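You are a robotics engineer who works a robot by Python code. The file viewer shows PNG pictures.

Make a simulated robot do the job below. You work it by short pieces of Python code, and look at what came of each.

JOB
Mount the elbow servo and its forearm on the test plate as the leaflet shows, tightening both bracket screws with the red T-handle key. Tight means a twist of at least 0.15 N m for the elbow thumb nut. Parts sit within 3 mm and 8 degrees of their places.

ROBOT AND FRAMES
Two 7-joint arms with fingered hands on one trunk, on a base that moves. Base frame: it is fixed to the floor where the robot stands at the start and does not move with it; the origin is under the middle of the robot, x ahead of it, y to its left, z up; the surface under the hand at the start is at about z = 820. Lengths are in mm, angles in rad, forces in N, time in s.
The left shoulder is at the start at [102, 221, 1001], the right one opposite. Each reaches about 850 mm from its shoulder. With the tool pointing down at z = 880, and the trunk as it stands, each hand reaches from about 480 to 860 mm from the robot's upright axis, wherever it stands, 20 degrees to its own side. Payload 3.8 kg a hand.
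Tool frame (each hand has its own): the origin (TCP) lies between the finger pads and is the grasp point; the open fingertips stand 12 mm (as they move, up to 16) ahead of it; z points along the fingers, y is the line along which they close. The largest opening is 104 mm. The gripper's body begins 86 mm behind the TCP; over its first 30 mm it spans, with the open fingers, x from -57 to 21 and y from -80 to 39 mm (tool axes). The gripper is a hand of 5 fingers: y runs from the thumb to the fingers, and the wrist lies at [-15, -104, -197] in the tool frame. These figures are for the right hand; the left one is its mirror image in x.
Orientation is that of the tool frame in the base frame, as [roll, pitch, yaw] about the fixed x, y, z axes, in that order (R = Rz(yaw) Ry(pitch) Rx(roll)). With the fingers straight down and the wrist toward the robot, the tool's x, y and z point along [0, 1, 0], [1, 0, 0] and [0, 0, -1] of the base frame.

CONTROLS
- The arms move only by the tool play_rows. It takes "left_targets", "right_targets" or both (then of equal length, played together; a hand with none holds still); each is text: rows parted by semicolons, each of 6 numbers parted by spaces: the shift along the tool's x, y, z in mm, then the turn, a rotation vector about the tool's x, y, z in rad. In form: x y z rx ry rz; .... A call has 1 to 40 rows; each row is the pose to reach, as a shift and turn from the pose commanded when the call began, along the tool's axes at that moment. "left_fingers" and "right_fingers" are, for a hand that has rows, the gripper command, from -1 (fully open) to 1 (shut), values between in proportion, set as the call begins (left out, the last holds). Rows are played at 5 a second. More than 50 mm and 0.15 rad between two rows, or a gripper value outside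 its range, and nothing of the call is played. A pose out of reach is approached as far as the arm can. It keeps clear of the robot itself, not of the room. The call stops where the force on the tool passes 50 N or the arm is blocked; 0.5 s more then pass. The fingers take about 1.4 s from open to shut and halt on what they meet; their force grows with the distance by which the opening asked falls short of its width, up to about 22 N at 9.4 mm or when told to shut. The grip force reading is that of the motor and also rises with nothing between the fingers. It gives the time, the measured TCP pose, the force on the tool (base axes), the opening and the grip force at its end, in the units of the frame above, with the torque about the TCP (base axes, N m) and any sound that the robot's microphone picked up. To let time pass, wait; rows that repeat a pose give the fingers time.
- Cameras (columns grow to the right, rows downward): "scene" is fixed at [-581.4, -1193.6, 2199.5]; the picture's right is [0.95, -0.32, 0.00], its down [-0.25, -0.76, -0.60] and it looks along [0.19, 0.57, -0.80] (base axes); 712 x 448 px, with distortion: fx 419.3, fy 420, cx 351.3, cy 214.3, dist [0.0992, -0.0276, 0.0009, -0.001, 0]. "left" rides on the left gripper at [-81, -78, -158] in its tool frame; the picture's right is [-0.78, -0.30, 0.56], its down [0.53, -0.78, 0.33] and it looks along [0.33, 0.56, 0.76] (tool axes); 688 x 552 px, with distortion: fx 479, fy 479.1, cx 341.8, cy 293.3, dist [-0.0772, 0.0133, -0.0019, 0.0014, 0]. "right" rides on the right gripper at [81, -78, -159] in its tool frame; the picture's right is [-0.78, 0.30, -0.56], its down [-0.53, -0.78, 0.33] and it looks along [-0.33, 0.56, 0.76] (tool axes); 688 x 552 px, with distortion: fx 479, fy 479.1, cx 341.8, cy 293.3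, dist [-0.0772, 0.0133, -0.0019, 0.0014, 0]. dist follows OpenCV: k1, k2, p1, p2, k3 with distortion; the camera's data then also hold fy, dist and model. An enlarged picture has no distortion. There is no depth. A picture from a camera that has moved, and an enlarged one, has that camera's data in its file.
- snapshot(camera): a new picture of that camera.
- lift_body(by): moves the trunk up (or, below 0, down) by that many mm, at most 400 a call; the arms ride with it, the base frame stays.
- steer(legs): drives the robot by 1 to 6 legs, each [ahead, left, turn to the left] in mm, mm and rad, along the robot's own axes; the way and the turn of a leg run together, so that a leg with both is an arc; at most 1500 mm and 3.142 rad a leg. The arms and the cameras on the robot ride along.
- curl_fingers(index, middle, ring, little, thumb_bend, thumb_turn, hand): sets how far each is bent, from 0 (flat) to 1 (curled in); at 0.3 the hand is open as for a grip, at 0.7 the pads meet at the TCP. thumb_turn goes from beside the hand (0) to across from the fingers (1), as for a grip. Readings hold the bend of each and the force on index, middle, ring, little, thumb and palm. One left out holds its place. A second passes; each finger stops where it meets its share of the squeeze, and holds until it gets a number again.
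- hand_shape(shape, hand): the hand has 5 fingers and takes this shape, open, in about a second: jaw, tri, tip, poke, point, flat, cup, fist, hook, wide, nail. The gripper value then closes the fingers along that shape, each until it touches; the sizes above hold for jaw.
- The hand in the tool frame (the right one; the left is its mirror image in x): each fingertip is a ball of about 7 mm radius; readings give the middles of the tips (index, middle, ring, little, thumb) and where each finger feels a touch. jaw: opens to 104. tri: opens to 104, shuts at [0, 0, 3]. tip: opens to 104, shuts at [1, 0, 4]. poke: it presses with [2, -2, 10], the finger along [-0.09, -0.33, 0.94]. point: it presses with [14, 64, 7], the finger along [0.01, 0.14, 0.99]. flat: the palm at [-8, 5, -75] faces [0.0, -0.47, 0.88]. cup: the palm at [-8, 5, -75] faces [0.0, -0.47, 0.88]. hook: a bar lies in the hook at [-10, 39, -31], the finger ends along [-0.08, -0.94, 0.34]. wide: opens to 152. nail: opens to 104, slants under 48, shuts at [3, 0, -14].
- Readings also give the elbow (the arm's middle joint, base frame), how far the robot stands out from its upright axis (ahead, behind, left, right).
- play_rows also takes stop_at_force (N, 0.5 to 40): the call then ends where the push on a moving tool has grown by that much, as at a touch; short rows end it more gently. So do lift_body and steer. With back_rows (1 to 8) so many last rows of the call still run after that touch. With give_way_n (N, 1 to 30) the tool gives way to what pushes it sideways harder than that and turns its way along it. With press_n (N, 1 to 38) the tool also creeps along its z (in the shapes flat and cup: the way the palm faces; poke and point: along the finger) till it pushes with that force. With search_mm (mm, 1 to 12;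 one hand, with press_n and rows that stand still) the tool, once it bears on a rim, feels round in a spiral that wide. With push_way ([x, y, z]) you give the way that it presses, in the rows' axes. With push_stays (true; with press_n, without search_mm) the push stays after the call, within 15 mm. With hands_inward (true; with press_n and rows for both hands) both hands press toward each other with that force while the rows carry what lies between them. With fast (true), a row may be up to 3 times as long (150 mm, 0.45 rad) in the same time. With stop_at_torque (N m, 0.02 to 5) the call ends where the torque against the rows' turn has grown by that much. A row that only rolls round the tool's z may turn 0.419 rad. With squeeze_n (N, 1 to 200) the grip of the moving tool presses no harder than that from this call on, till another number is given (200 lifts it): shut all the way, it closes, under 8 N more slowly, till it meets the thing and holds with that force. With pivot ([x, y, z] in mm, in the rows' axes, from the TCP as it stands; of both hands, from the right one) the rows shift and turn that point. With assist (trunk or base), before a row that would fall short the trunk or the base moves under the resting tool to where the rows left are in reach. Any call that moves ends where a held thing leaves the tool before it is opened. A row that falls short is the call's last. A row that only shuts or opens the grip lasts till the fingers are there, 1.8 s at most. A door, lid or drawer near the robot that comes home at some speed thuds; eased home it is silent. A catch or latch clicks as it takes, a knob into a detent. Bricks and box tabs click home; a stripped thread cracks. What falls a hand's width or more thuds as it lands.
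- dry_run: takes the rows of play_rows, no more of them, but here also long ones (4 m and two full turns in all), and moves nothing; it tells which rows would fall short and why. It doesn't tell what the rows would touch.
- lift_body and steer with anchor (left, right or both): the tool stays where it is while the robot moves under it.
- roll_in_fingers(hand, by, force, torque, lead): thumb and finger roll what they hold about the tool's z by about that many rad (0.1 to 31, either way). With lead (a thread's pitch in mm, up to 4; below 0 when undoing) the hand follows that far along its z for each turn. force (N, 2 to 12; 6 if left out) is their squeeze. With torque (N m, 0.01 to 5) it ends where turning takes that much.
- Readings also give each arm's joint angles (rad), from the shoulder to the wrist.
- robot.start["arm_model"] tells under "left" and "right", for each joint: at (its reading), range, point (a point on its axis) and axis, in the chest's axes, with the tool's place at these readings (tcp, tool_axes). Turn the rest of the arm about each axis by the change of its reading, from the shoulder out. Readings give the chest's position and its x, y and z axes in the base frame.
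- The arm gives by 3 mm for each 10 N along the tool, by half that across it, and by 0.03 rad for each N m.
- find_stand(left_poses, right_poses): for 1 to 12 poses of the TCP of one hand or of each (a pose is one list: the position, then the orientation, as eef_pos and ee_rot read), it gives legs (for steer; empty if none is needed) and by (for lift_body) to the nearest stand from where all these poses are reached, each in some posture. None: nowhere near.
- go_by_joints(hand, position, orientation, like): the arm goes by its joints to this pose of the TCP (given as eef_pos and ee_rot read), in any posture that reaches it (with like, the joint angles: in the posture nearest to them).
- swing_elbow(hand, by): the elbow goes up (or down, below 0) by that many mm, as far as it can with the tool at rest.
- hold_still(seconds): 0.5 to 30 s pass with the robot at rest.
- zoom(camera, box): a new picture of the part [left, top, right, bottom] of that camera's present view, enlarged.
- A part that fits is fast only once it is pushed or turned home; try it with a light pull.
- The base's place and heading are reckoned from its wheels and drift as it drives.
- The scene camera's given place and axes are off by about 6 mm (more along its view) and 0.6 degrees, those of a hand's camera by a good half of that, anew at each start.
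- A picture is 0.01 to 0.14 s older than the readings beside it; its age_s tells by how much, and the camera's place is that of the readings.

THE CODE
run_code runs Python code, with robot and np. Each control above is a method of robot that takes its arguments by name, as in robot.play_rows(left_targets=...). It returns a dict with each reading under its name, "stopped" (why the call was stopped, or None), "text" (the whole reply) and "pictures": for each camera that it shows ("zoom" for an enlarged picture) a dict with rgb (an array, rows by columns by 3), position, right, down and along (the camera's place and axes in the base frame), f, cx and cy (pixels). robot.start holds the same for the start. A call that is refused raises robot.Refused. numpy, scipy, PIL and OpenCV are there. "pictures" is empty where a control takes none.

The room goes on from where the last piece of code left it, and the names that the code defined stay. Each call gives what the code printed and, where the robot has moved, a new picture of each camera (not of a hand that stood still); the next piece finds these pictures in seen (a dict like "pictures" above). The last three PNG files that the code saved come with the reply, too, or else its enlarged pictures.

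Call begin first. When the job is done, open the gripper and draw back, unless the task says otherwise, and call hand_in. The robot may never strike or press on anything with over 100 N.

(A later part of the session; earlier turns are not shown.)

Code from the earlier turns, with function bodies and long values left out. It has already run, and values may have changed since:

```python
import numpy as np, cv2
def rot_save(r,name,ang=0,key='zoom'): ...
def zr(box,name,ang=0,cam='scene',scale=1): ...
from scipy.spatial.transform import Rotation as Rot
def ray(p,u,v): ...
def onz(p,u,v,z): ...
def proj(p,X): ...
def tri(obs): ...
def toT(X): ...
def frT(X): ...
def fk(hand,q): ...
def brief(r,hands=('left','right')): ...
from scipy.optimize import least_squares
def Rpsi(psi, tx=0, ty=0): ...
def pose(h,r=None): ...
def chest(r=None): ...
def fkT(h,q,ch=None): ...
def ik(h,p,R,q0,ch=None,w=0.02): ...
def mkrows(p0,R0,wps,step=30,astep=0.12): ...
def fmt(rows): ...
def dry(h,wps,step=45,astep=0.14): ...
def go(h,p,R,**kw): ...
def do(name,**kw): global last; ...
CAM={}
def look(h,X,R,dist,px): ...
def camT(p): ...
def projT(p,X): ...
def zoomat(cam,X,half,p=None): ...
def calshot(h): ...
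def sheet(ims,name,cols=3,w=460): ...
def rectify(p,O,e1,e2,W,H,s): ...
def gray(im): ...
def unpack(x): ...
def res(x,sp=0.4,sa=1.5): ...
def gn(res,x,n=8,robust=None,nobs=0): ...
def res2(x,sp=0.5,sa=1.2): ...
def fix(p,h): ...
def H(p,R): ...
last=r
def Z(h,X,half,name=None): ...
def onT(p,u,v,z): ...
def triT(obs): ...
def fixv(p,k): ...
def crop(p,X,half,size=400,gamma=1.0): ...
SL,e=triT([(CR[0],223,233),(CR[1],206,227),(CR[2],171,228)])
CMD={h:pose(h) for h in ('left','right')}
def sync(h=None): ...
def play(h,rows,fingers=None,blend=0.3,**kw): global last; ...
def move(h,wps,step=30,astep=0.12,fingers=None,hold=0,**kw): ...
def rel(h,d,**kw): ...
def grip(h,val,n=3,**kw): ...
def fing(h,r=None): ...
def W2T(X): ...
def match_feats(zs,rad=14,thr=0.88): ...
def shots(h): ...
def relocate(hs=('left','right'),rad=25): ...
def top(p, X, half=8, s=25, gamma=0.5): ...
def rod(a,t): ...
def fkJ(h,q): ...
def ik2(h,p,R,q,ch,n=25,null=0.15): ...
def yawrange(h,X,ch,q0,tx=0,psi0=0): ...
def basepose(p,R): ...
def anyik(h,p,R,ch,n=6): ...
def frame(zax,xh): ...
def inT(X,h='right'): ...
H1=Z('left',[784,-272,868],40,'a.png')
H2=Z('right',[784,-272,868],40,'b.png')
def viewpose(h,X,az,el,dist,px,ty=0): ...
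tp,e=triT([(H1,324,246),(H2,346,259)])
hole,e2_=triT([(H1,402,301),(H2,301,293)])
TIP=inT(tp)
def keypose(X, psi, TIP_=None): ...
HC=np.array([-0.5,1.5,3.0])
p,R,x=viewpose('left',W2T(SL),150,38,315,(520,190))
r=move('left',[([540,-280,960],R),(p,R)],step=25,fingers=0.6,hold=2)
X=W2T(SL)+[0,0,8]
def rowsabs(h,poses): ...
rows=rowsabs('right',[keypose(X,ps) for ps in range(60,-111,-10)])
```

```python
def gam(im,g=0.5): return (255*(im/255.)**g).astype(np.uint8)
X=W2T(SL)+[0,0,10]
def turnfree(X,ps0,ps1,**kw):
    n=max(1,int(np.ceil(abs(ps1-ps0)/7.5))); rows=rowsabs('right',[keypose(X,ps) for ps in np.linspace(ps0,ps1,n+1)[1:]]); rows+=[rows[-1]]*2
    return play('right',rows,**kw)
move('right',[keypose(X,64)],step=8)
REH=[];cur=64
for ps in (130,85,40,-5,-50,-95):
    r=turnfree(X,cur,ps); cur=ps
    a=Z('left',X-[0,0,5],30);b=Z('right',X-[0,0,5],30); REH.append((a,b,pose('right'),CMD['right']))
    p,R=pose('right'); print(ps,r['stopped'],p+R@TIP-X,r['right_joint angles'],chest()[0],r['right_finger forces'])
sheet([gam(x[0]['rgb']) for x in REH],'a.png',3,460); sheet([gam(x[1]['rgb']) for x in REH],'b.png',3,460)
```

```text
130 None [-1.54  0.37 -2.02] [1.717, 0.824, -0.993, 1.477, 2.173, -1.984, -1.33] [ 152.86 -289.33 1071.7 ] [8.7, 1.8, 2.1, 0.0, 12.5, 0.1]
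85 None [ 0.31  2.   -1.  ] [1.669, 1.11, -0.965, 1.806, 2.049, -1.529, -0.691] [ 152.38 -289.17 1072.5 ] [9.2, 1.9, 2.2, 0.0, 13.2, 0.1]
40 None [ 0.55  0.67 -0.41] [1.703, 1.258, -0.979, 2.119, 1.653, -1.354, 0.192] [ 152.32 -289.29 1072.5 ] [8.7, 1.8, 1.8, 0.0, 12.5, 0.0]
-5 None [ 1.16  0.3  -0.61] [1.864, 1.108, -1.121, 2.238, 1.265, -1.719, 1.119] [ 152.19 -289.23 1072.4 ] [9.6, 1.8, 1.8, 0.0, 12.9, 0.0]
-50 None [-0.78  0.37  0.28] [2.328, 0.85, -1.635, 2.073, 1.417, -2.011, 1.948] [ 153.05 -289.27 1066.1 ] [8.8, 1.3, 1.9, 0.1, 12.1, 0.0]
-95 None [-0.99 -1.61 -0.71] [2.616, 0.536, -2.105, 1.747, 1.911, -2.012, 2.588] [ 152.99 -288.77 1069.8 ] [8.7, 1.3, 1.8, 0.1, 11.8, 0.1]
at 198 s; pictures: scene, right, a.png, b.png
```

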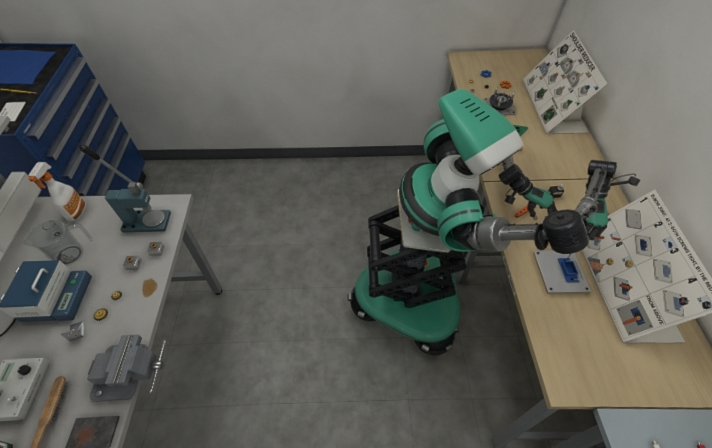

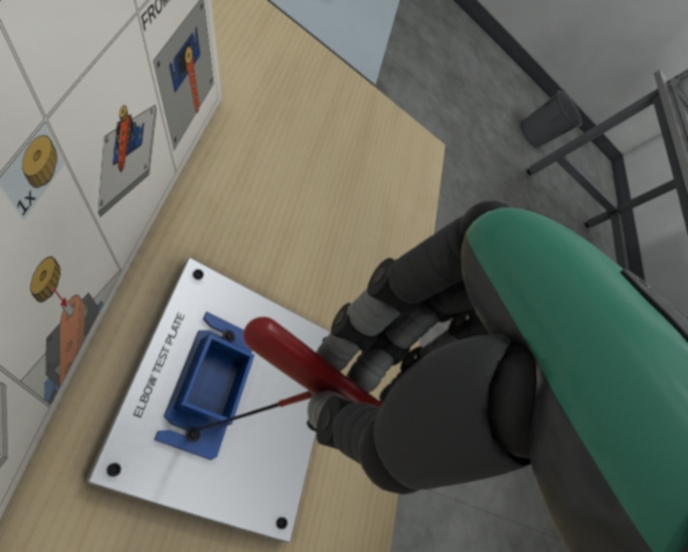

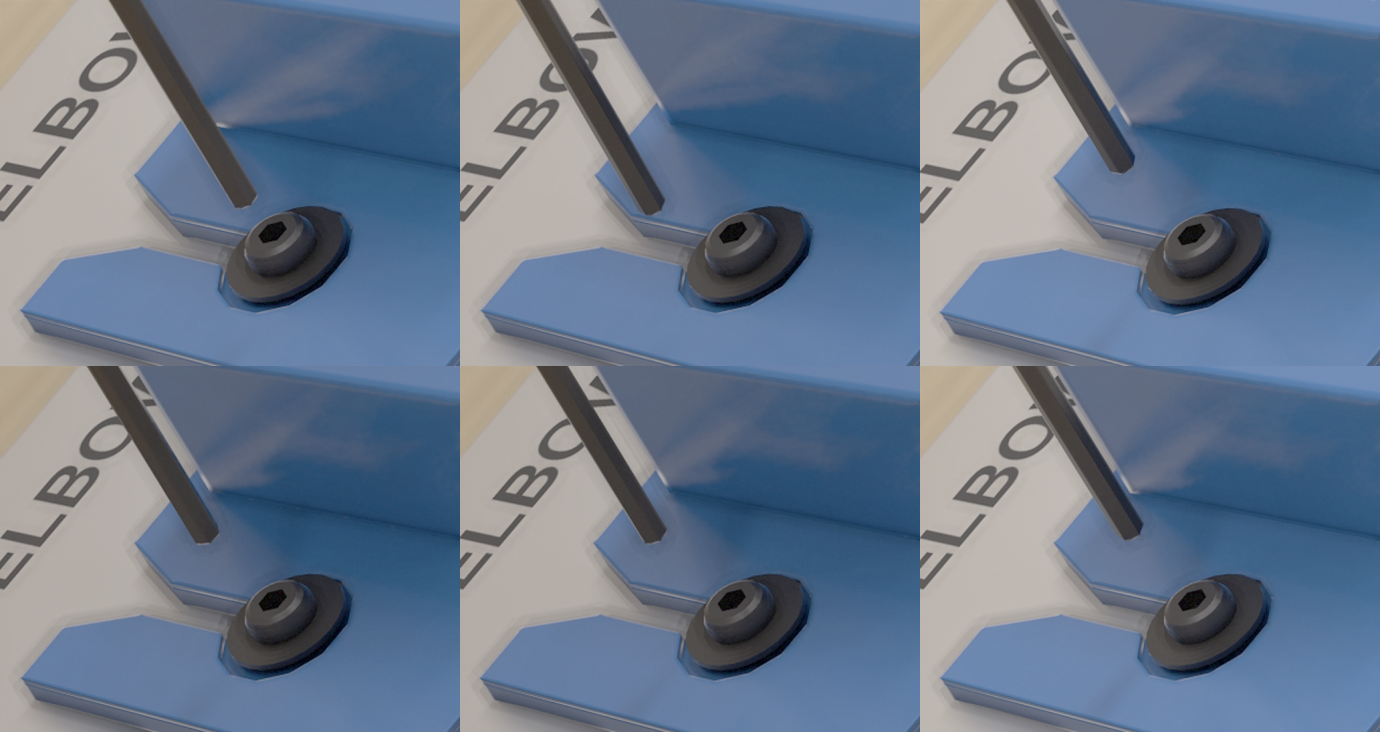

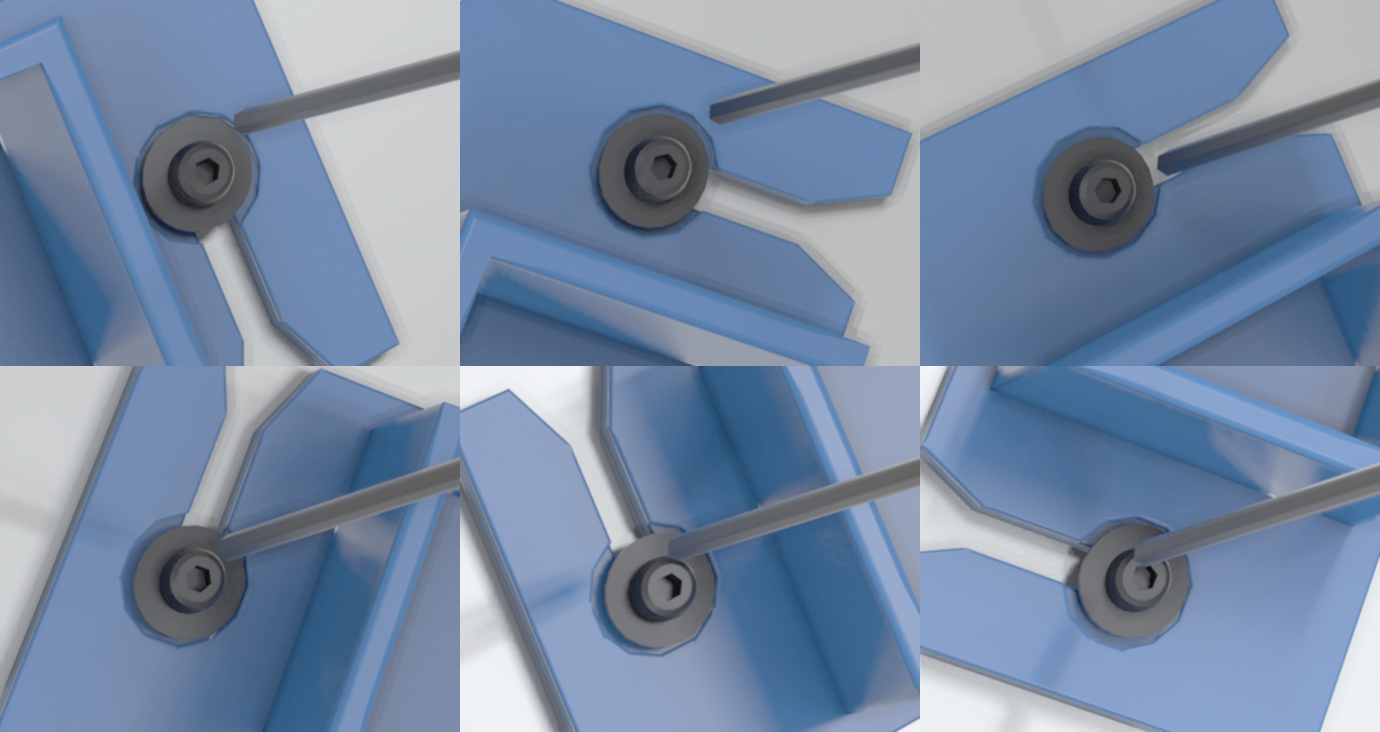

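```python
def anchor(p,X,uv):
    # copy of picture p, shifted sideways so that X projects at uv
    o,d=ray(p,*uv); Xb=frT(X); q=dict(p); q['position']=Xb-d*((Xb-o)@d); return q
def reltip(a,b,X,sa,sb,ta,tb):
    Y,e=triT([(anchor(a,X,sa),*ta),(anchor(b,X,sb),*tb)]); return Y-X,e
k=688/460
Lt=[(244,198),(192,205),(201,164),(204,168),(192,167),(209,165)];Ls=[(272,233),(272,233),(271,234),(272,234),(272,234),(271,234)]
Rt_=[(245,122),(260,112),(248,164),(229,181),(218,180),(223,187)];Rs=[(207,171),(203,166),(187,190),(198,213),(210,221),(225,210)]
A=[];B=[];B2=[]
for i,(a,b,pm,pc) in enumerate(REH):
    d,e=reltip(a,b,W2T(SL),*[np.array(x[i])*k for x in (Ls,Rs,Lt,Rt_)]); 
    print(d,e,'read',pm[0]+pm[1]@TIP-W2T(SL),'cmd',pc[0]+pc[1]@TIP-W2T(SL), 'sockR',onT(b,*np.array(Rs[i])*k,839.7)-W2T(SL))
    A.append(np.c_[pm[1][:2,:2],np.eye(2)]);B.append((d-(pm[0]+pm[1]@TIP-W2T(SL)))[:2]);B2.append((d-(pc[0]+pc[1]@TIP-W2T(SL)))[:2])
A=np.vstack(A)
for BB in (B,B2):
    BB=np.concatenate(BB); x=np.linalg.lstsq(A,BB,rcond=None)[0]; print(x,(A@x-BB))
```

```text
[-2.77  2.07  7.33] [0.0, 0.0] read [-1.54  0.37  7.98] cmd [-0.46  0.11  9.4 ] sockR [-1.45  0.39 -0.02]
[0.79 4.27 8.01] [0.01, 0.01] read [0.31 2.   9.  ] cmd [0.09 0.6  9.7 ] sockR [-1.3   1.32 -0.02]
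[3.01 0.19 8.17] [0.12, 0.12] read [0.55 0.67 9.59] cmd [0.17 0.2  9.88] sockR [-2.19  0.81 -0.02]
[1.59 1.08 9.02] [0.08, 0.08] read [1.16 0.3  9.39] cmd [0.35 0.09 9.82] sockR [-2.52  0.09 -0.02]
[3.38 1.02 8.54] [0.01, 0.01] read [-0.78  0.37 10.28] cmd [-0.23  0.11 10.08] sockR [-2.65  1.45 -0.02]
[ 3.06 -0.18  7.48] [0.07, 0.07] read [-0.99 -1.61  9.29] cmd [-0.3  -0.48  9.79] sockR [-1.82  1.36 -0.02]
[0.93 0.57 1.64 0.73] [ 1.79 -1.13  0.29 -0.89 -0.98  2.29  1.86  0.83 -1.44  0.24 -1.53 -1.35]
[0.86 1.39 1.24 0.92] [ 2.   -0.52 -0.18 -1.28 -1.08  2.48  1.46  0.67 -0.82 -0.51 -1.38 -0.84]
at 198 s; pictures: none, as the robot has not moved
```

```python
def camxy(p,uv): return np.array([(uv[0]-p['cx'])/p['f'],(uv[1]-p['cy'])/p['f']])
print('at holder',camxy(H2,(346,259))*325)
for i,(a,b,pm,pc) in enumerate(REH): print(camxy(b,np.array(Rt_[i])*k)*325, camxy(b,np.array(Rs[i])*k)*325, b['age_s'])
ims=[]
for i in range(3):
    r=do('hold_still',seconds=1); b=Z('right',X-[0,0,5],30); ims.append(gam(b['rgb'])); print(b['cx'],b['cy'],r['right_finger forces'])
sheet(ims,'a.png',3,460)
```

```text
at holder [-98.49  93.93]
[-99.23  88.66] [-102.77   93.23] 0.034
[-100.66   89.86] [-105.99   94.92] 0.024
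[-99.69  94.67] [-105.4   97.1] 0.046
[-101.43   94.87] [-104.33   97.86] 0.037
[-101.75   94.07] [-102.49   97.89] 0.044
[-101.99   94.76] [-101.81   96.91] 0.035
1966.8 -1237.7 [8.7, 1.3, 1.8, 0.1, 11.8, 0.0]
1966.8 -1237.7 [8.6, 1.4, 2.1, 0.1, 12.1, 0.0]
1966.8 -1237.7 [8.6, 1.3, 2.2, 0.1, 12.2, 0.0]
at 201 s; pictures: scene, a.png
```

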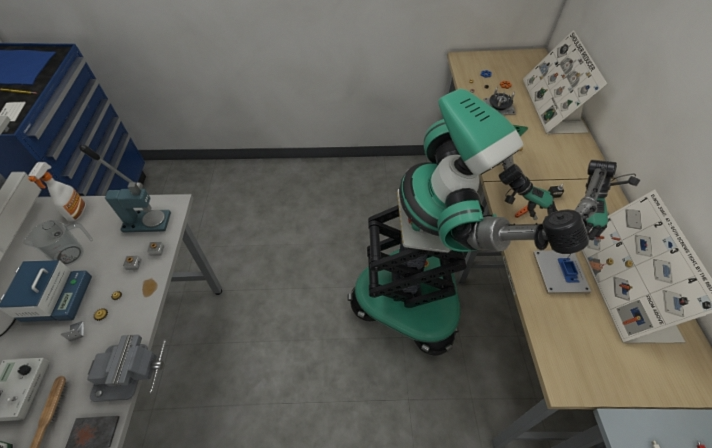

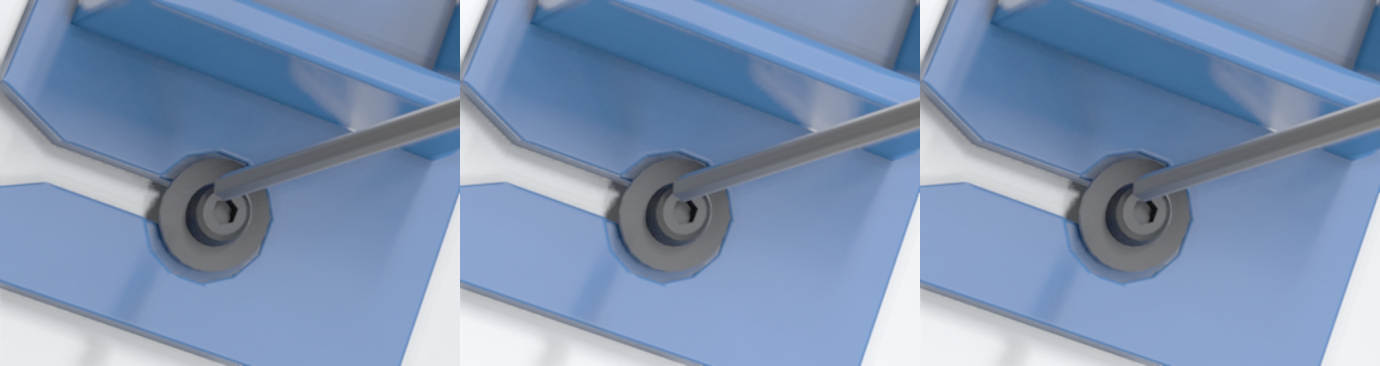

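```python
from scipy.ndimage import map_coordinates
def shaft(p,Xtip,smin=1.0,smax=14.0,search=6.0,show=None):
    """find the dark shaft near predicted 3D tip; returns line point (px), direction (toward handle), width mm, tip px"""
    t0=projT(p,Xtip)[0]; t1=projT(p,Xtip+[0,0,20])[0]; d=(t1-t0)/np.linalg.norm(t1-t0); n=np.array([-d[1],d[0]])
    sc=p['f']/((Xtip-camT(p)[0])@camT(p)[1][:,2])  # px per mm
    im=p['rgb'].astype(np.float32); g=im.max(2)
    ss=np.arange(-8,smax,0.1); ws=np.arange(-search,search,0.05)
    P=t0+ss[:,None,None]*d*sc+ws[None,:,None]*n*sc
    I=np.log(map_coordinates(g,[P[...,1],P[...,0]],order=1,mode='nearest')+8)
    H_,W_=g.shape; valid=((P[...,0]>0)&(P[...,0]<W_-1)&(P[...,1]>0)&(P[...,1]<H_-1))
    D=np.gradient(cv2.GaussianBlur(I,(0,0),sigmaX=1.2,sigmaY=1),axis=1)*valid
    rows=np.where(ss>smin)[0]; best=None
    for sl in np.arange(-0.12,0.121,0.004):
        sh=sl*(ss[rows]-smin)/0.05
        Dm=np.median(map_coordinates(D,[np.repeat(rows[:,None],len(ws),1),np.arange(len(ws))[None]+sh[:,None]],order=1),0)
        for wd in range(37,51):
            sco=np.minimum(-Dm[:-wd],Dm[wd:])+0.3*(-Dm[:-wd]+Dm[wd:]); j=sco.argmax()
            if best is None or sco[j]>best[0]: best=(sco[j],sl,j,wd)
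    _,sl,j,wd=best; w0=ws[j]+wd*0.025
    cen=lambda s_:t0+s_*d*sc+(w0+sl*(s_-smin))*n*sc
    return dict(pt=cen(smin),d=(cen(10)-cen(0))/np.linalg.norm(cen(10)-cen(0)),w=wd*0.05,sc=sc,score=best[0])
def drawshaft(p,s_,extra=()):
    im=gam(p['rgb']).copy(); n=np.array([-s_['d'][1],s_['d'][0]])
    for o in (-1,1):
        a=s_['pt']+o*n*s_['w']/2*s_['sc']; cv2.line(im,tuple(np.int32(a)),tuple(np.int32(a+s_['d']*150)),(255,255,0),1)
    for q in extra: cv2.drawMarker(im,tuple(np.int32(np.round(q))),(255,0,0),cv2.MARKER_CROSS,12,1)
    return im
ims=[]
for (a,b,pm,pc),ps in zip(REH,(130,85,40,-5,-50,-95)):
    s_=shaft(a,W2T(SL)+[1,1,8],2,12); s2=shaft(b,W2T(SL)+[1,1,8],4,14); print(ps,round(s_['w'],2),round(s2['w'],2)); ims+=[drawshaft(a,s_),drawshaft(b,s2)]
sheet(ims,'a.png',4,344)
print(toT(camT(REH[0][0])[0]*0+frT(camT(REH[0][0])[0]))-W2T(SL))
```

```text
130 2.25 2.05
85 2.45 2.0
40 2.45 2.1
-5 2.35 1.95
-50 2.2 2.0
-95 2.4 2.05
[-221.53  125.35  198.08]
at 201 s; pictures: a.png
```

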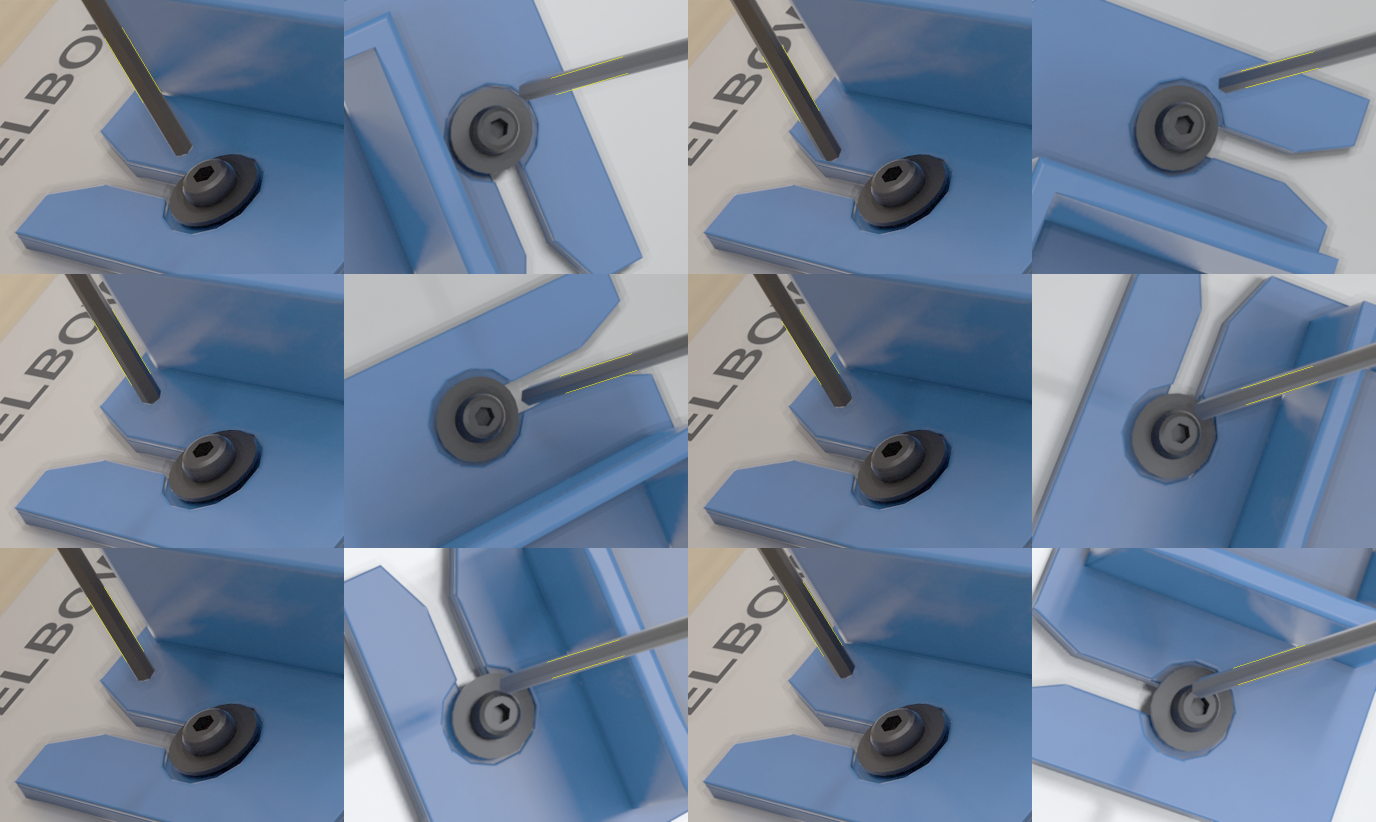

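```python
def washer(p,Xs,rad=4.87,dz=-2.7,search=5.0):
    C=np.array(Xs)+[0,0,dz]; th=np.linspace(0,2*np.pi,72,endpoint=False); cs=np.stack([np.cos(th),np.sin(th),0*th],1)
    pi_=projT(p,C+cs*(rad-0.22)); po=projT(p,C+cs*(rad+0.22)); c0=projT(p,C)[0]
    sc=p['f']/((C-camT(p)[0])@camT(p)[1][:,2])
    im=cv2.GaussianBlur(p['rgb'].astype(np.float32),(0,0),1.5); g=np.log(im[...,2]+8)
    def sco(sh):
        a=map_coordinates(g,[pi_[None,:,1]+sh[:,1:2],pi_[None,:,0]+sh[:,0:1]],order=1,mode='nearest');b=map_coordinates(g,[po[None,:,1]+sh[:,1:2],po[None,:,0]+sh[:,0:1]],order=1,mode='nearest')
        return np.tanh((b-a)/0.35).mean(1)
    best=np.zeros(2)
    for rng_,st_ in ((search,0.12),(0.2,0.02)):
        gx=np.arange(-rng_,rng_+1e-6,st_)*sc; sh=best+np.stack(np.meshgrid(gx,gx),-1).reshape(-1,2); s_=sco(sh); best=sh[s_.argmax()]
    return c0+best,s_.max(),C
def measure(Xs,hint,cams=('left','right'),save='a.png',half=30,smin=(2,3)):
    planes=[];ims=[];info=[]
    for h,sm in zip(cams,smin):
        p=Z(h,np.array(Xs)+[0,0,3],half); uv,ws,C=washer(p,Xs); q=anchor(p,C,uv)
        s_=shaft(q,np.array(Xs)+hint,sm,sm+11)
        o,d1=ray(q,*s_['pt']);_,d2=ray(q,*(s_['pt']+100*s_['d'])); n=toT(np.cross(d1,d2)); n/=np.linalg.norm(n); planes.append((n,n@toT(o)))
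        ims.append(drawshaft(q,s_,[uv,projT(q,Xs)[0]])); info.append((round(float(ws),2),round(float(s_['score']),3),round(s_['w'],2)))
        MEAS[h]=q
    A=np.array([planes[0][0],planes[1][0],[0,0,1]]); Y=np.linalg.solve(A,[planes[0][1],planes[1][1],Xs[2]+hint[2]])
    ax=np.cross(planes[0][0],planes[1][0]); ax/=ax[2]
    if save: sheet(ims,save,2,600)
    return Y-np.array(Xs),ax,info,ims
MEAS={}
XS=W2T(SL)+[-1,0.5,0]
X=XS+[0,0,9]
r=turnfree(X,-95,127); r=do('hold_still',seconds=0.5); fing('right')
d,ax,info,_=measure(XS,np.array([0,0,7.])); print(d,ax,info)
```

```text
right w 8.3 gf 15.1 ff [8.8, 1.3, 2.7, 0.0, 13.0, 0.0] tips [[5.9, 11.9, 3.8], [-11.1, 11.9, 4.1], [-28.0, 8.6, 1.3], [0.0, -9.9, 2.4]] F [-0.39  0.04  0.31] {'right_touch': [[6.7, 7.1, 3.7], [-9.8, 6.5, 5.1], [-28.1, 4.0, 0.6], None, [-0.2, -4.9, 3.1]]}
[0.72 2.46 7.  ] [-0.   -0.01  1.  ] [(0.63, 0.587, 2.15), (0.53, 0.207, 2.2)]
at 208 s; pictures: scene, right, a.png
```

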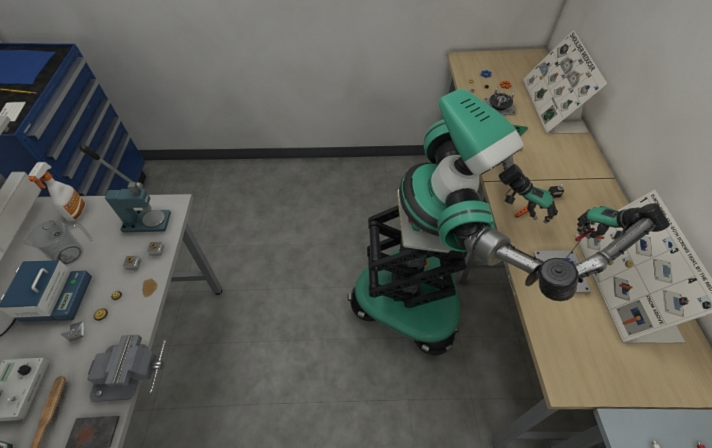

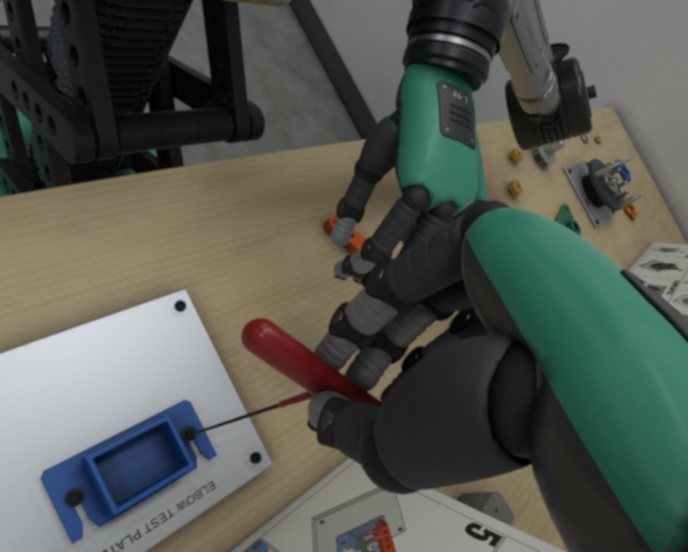

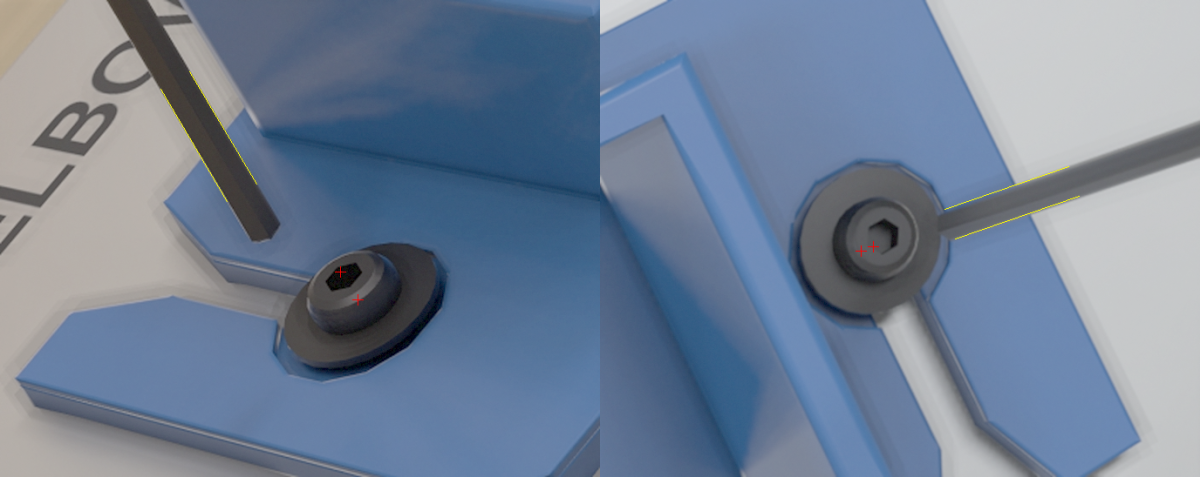

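```python
def washer(p,Xs,rad=4.85,dz=-2.5,search=5.0):
    C=np.array(Xs)+[0,0,dz]; th=np.linspace(0,2*np.pi,72,endpoint=False); cs=np.stack([np.cos(th),np.sin(th),0*th],1)
    c0=projT(p,C)[0]; sc=p['f']/((C-camT(p)[0])@camT(p)[1][:,2])
    im=cv2.GaussianBlur(p['rgb'].astype(np.float32),(0,0),1.5); ch=(im[...,2]-im[...,0])/(im[...,2]+im[...,0]+10); br=im.max(2)
    m=np.clip((0.32-ch)/0.25,0,1)*np.clip((110-br)/40,0,1)
    def sco(sh,rad,w):
        pi_=projT(p,C+cs*(rad-w)); po=projT(p,C+cs*(rad+w))
        a=map_coordinates(m,[pi_[None,:,1]+sh[:,1:2],pi_[None,:,0]+sh[:,0:1]],order=1,mode='nearest');b=map_coordinates(m,[po[None,:,1]+sh[:,1:2],po[None,:,0]+sh[:,0:1]],order=1,mode='nearest')
        return (a-b).mean(1)
    best=np.zeros(2)
    gx=np.arange(-search,search+1e-6,0.15)*sc; sh=np.stack(np.meshgrid(gx,gx),-1).reshape(-1,2); best=sh[sco(sh,rad+0.05,0.45).argmax()]
    gx=np.arange(-0.5,0.501,0.03)*sc; sh=best+np.stack(np.meshgrid(gx,gx),-1).reshape(-1,2)
    rr=[(s_.max(),r_,sh[s_.argmax()]) for r_ in (4.7,4.8,4.9,5.0,5.1) for s_ in [sco(sh,r_,0.18)+sco(sh,r_,0.35)]]
    b=max(rr,key=lambda x:x[0]); washer.rad=b[1]
    return c0+b[2],b[0]/2,C
ims=[]
for a,b,pm,pc in REH:
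    for p in (a,b):
        uv,ws,C=washer(p,W2T(SL)); q=anchor(p,C,uv); im=gam(p['rgb']).copy()
        cv2.drawMarker(im,tuple(np.int32(np.round(projT(q,W2T(SL))[0]))),(255,0,0),cv2.MARKER_CROSS,12,1); u,v=np.int32(uv); ims.append(im[max(v-110,0):v+110,u-110:u+110]); print(round(float(ws),2),washer.rad,end='; ')
sheet(ims,'b.png',6,220)
d,ax,info,_=measure(XS,np.array([0,0,7.])); print(d,ax,info)
```

```text
0.73 5.0; 0.77 5.0; 0.74 5.0; 0.92 5.0; 0.75 5.0; 0.9 5.0; 0.72 5.0; 0.83 5.0; 0.74 5.0; 0.76 5.1; 0.77 5.0; 0.72 5.0; [1.27 2.04 7.  ] [-0.   -0.01  1.  ] [(0.77, 0.58, 2.15), (0.77, 0.223, 2.25)]
at 208 s; pictures: b.png, a.png
```

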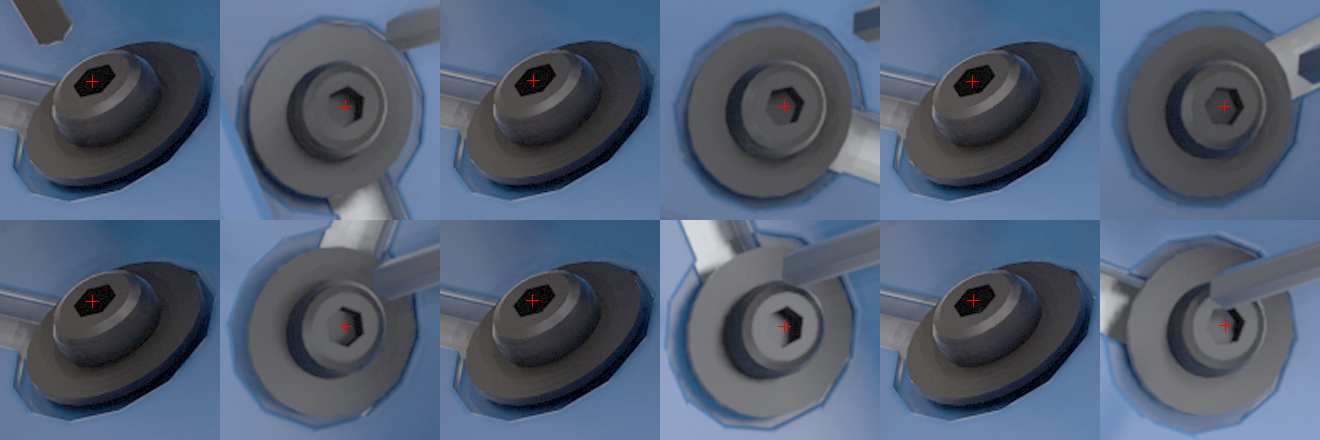

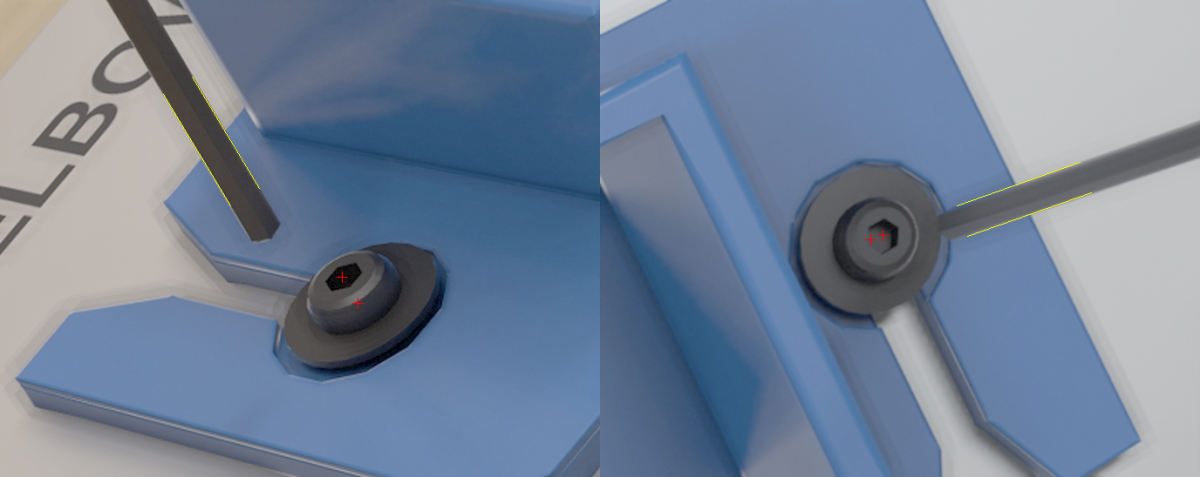

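```python
def nudge(d,h='right',hold=2,**kw):
    p,R=CMD[h]; rows=mkrows(p,R,[(p+np.array(d,float),R)],kw.pop('step',3)); rows+=[rows[-1]]*hold
    return play(h,rows,blend=0,**kw)
hz=7.
for dz in (-2.5,-2,0,0):
    nudge([-d[0],-d[1],dz]); hz+=dz
    d,ax,info,_=measure(XS,np.array([0,0,hz])); print(d,ax,info,pose('right')[0],CMD['right'][0])
    if dz==0 and np.hypot(*d[:2])<0.15: break
```

```text
[-0.56 -0.63  4.5 ] [-0.   -0.01  1.  ] [(0.77, 0.343, 2.15), (0.77, 0.215, 2.3)] [ 590.91 -485.86 1008.5 ] [ 590.22 -487.13 1008.85]
[ 0.26 -0.95  2.5 ] [-0.   -0.01  1.  ] [(0.76, 0.353, 2.15), (0.73, 0.136, 2.05)] [ 590.09 -485.9  1007.3 ] [ 590.78 -486.5  1006.85]
[-0.35  0.04  2.5 ] [-0.   -0.01  1.  ] [(0.76, 0.349, 2.15), (0.76, 0.137, 2.05)] [ 590.47 -484.42 1007.3 ] [ 590.52 -485.55 1006.85]
[0.06 0.91 2.5 ] [-0.01 -0.    1.  ] [(0.7, 0.384, 2.15), (0.75, 0.146, 2.0)] [ 590.13 -484.01 1007.6 ] [ 590.88 -485.6  1006.85]
at 212 s; pictures: scene, right, a.png
```

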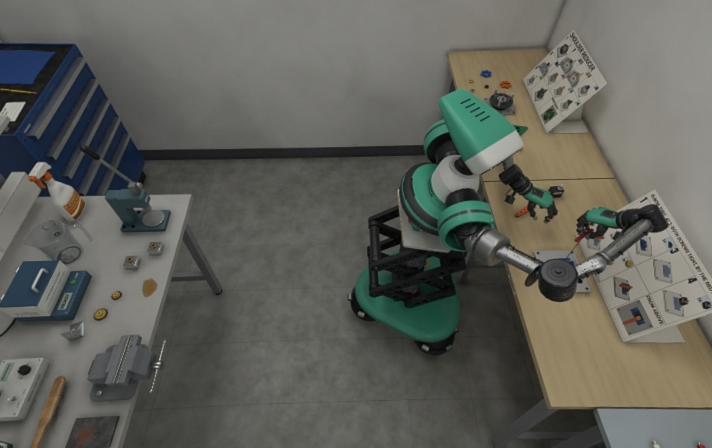

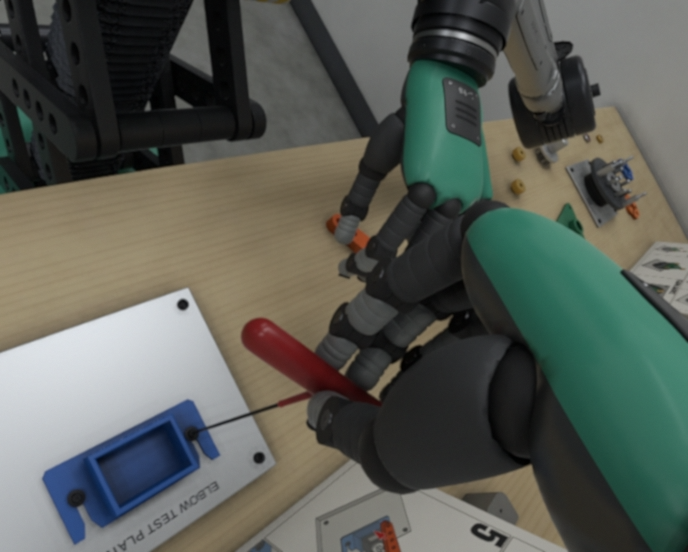

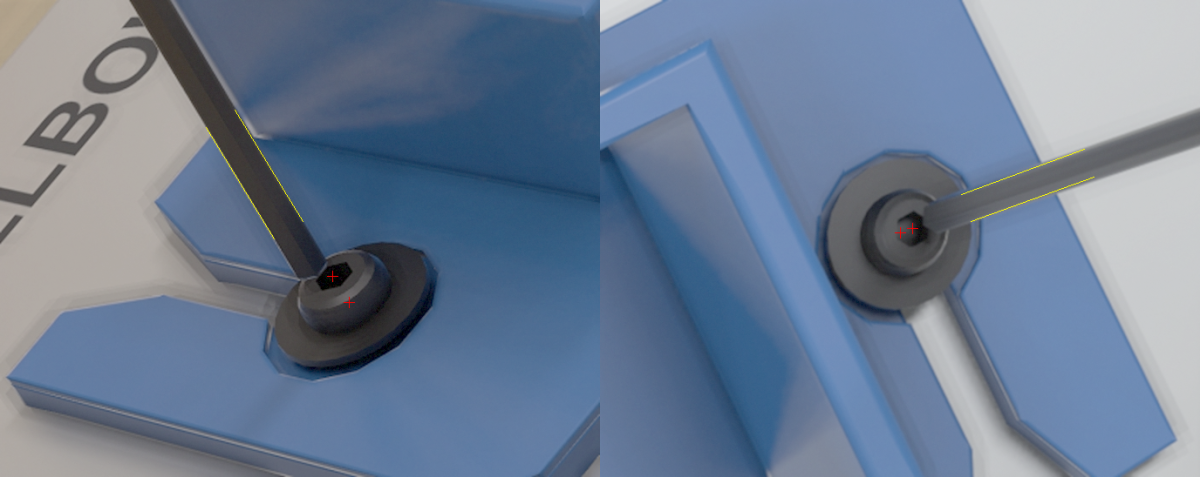

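```python
for i in range(4):
    r=do('hold_still',seconds=1.0); d,ax,info,_=measure(XS,np.array([0,0,hz])); print(d,pose('right')[0],r['right_joint angles'],r['chest position'])
for i in range(4):
    r=nudge([-d[0]*0.7,-d[1]*0.7,0],hold=5); d,ax,info,_=measure(XS,np.array([0,0,hz])); print('n',d,pose('right')[0],r['right_joint angles'],r['chest position'])
```

```text
[0.06 0.92 2.5 ] [ 590.13 -484.01 1007.6 ] [2.187, 0.925, -1.669, 1.506, 2.457, -1.74, -1.485] [60.8, -322.9, 1068.8]
[-0.17 -0.99  2.5 ] [ 590.13 -484.01 1007.6 ] [2.187, 0.925, -1.669, 1.506, 2.457, -1.74, -1.485] [60.8, -322.9, 1068.8]
[ 0.11 -0.83  2.5 ] [ 590.13 -484.01 1007.6 ] [2.187, 0.925, -1.669, 1.506, 2.457, -1.74, -1.485] [60.8, -322.9, 1068.8]
[ 0.07 -0.83  2.5 ] [ 590.13 -484.01 1007.6 ] [2.187, 0.925, -1.669, 1.506, 2.457, -1.74, -1.485] [60.8, -322.9, 1068.8]
n [ 0.06 -0.87  2.5 ] [ 590.13 -484.01 1007.6 ] [2.187, 0.925, -1.669, 1.506, 2.457, -1.74, -1.485] [60.8, -322.9, 1068.8]
n [0.4  0.12 2.5 ] [ 589.87 -482.83 1007.5 ] [2.187, 0.922, -1.667, 1.504, 2.457, -1.74, -1.484] [60.8, -323.0, 1068.8]
n [0.99 0.9  2.5 ] [ 589.87 -482.83 1007.4 ] [2.187, 0.922, -1.667, 1.504, 2.457, -1.74, -1.484] [60.8, -322.9, 1068.8]
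n [ 0.13 -0.1   2.5 ] [ 590.28 -484.48 1006.9 ] [2.185, 0.927, -1.667, 1.508, 2.456, -1.74, -1.484] [60.8, -322.9, 1068.8]
at 221 s; pictures: scene, a.png
```

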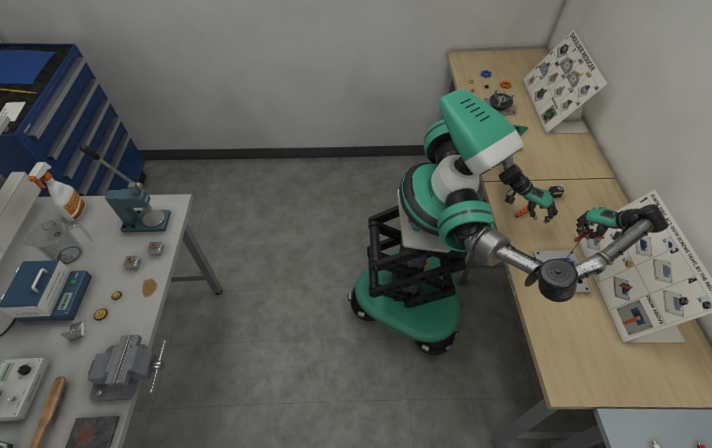

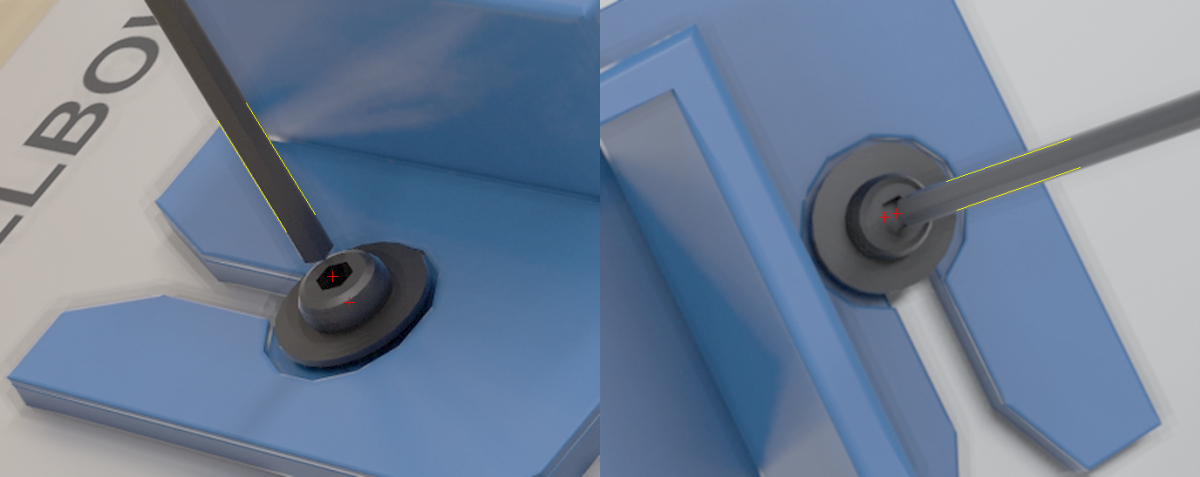

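```python
z0=CMD['right'][0][2]
r=nudge([-d[0],-d[1],-6],step=1,hold=0,stop_at_force=2.0); print(r['stopped']); fing('right'); print(pose('right')[0],z0)
d,ax,info,_=measure(XS,np.array([0,0,0.]),smin=(4,8)); print(d,ax,info)
```

```text
stopped in row 5 (right hand): the force on the tool changed by as much as was asked; the commanded pose now lies on the row's line, as far along as the tool got
right w 9.2 gf 16.8 ff [10.1, 2.6, 1.6, 0.1, 14.4, 0.0] tips [[5.9, 11.9, 3.8], [-10.5, 11.1, 4.9], [-27.6, 9.6, 0.7], [0.0, -10.6, 1.9]] F [-0.1  -0.35  1.1 ] {'right_touch': [[5.9, 6.6, 4.2], [-9.6, 6.7, 3.8], [-27.7, 4.8, 2.0], None, [0.1, -5.2, 2.4]]}
[ 589.07 -484.97 1004.1 ] 1006.8502905496634
[-0.4  -0.21  0.  ] [-0.01  0.    1.  ] [(0.71, 0.342, 2.15), (0.75, 0.227, 2.35)]
at 222 s; pictures: scene, a.png
```

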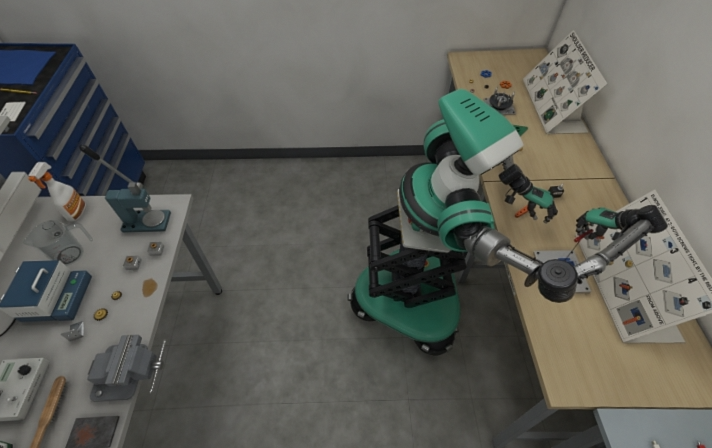

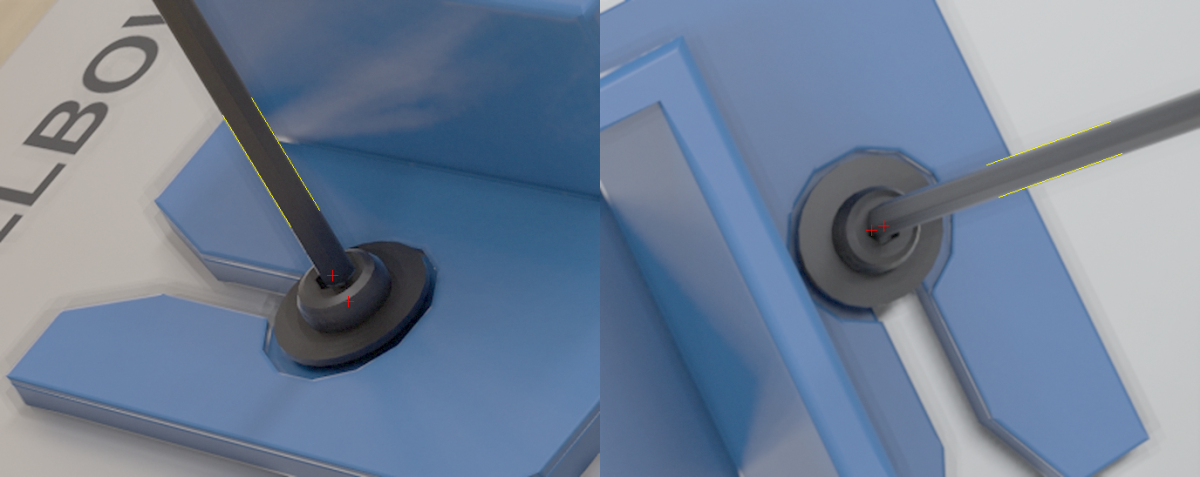

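```python
ims=[]
for i in range(3):
    r=nudge([-d[0]*1.2,-d[1]*1.2,-0.5],hold=3); F=toT(r['right_mean force'])
    d,ax,info,im=measure(XS,np.array([0,0,0.]),smin=(4,8),save=None,half=24); print(d,F,pose('right')[0],CMD['right'][0]); ims+=im
    if np.hypot(*d[:2])<0.15: break
sheet(ims,'a.png',2,560)
```

```text
[-0.43 -0.19  0.  ] [0.07 0.02 1.02] [ 589.04 -484.87 1004.1 ] [ 589.54 -484.72 1003.6 ]
[-0.41 -0.22  0.  ] [ 0.16 -0.13  1.82] [ 589.98 -484.89 1005.1 ] [ 590.06 -484.49 1003.1 ]
[-0.43 -0.15  0.  ] [ 0.19 -0.31  3.01] [ 589.98 -484.89 1005.  ] [ 590.55 -484.23 1002.6 ]
at 225 s; pictures: scene, a.png
```

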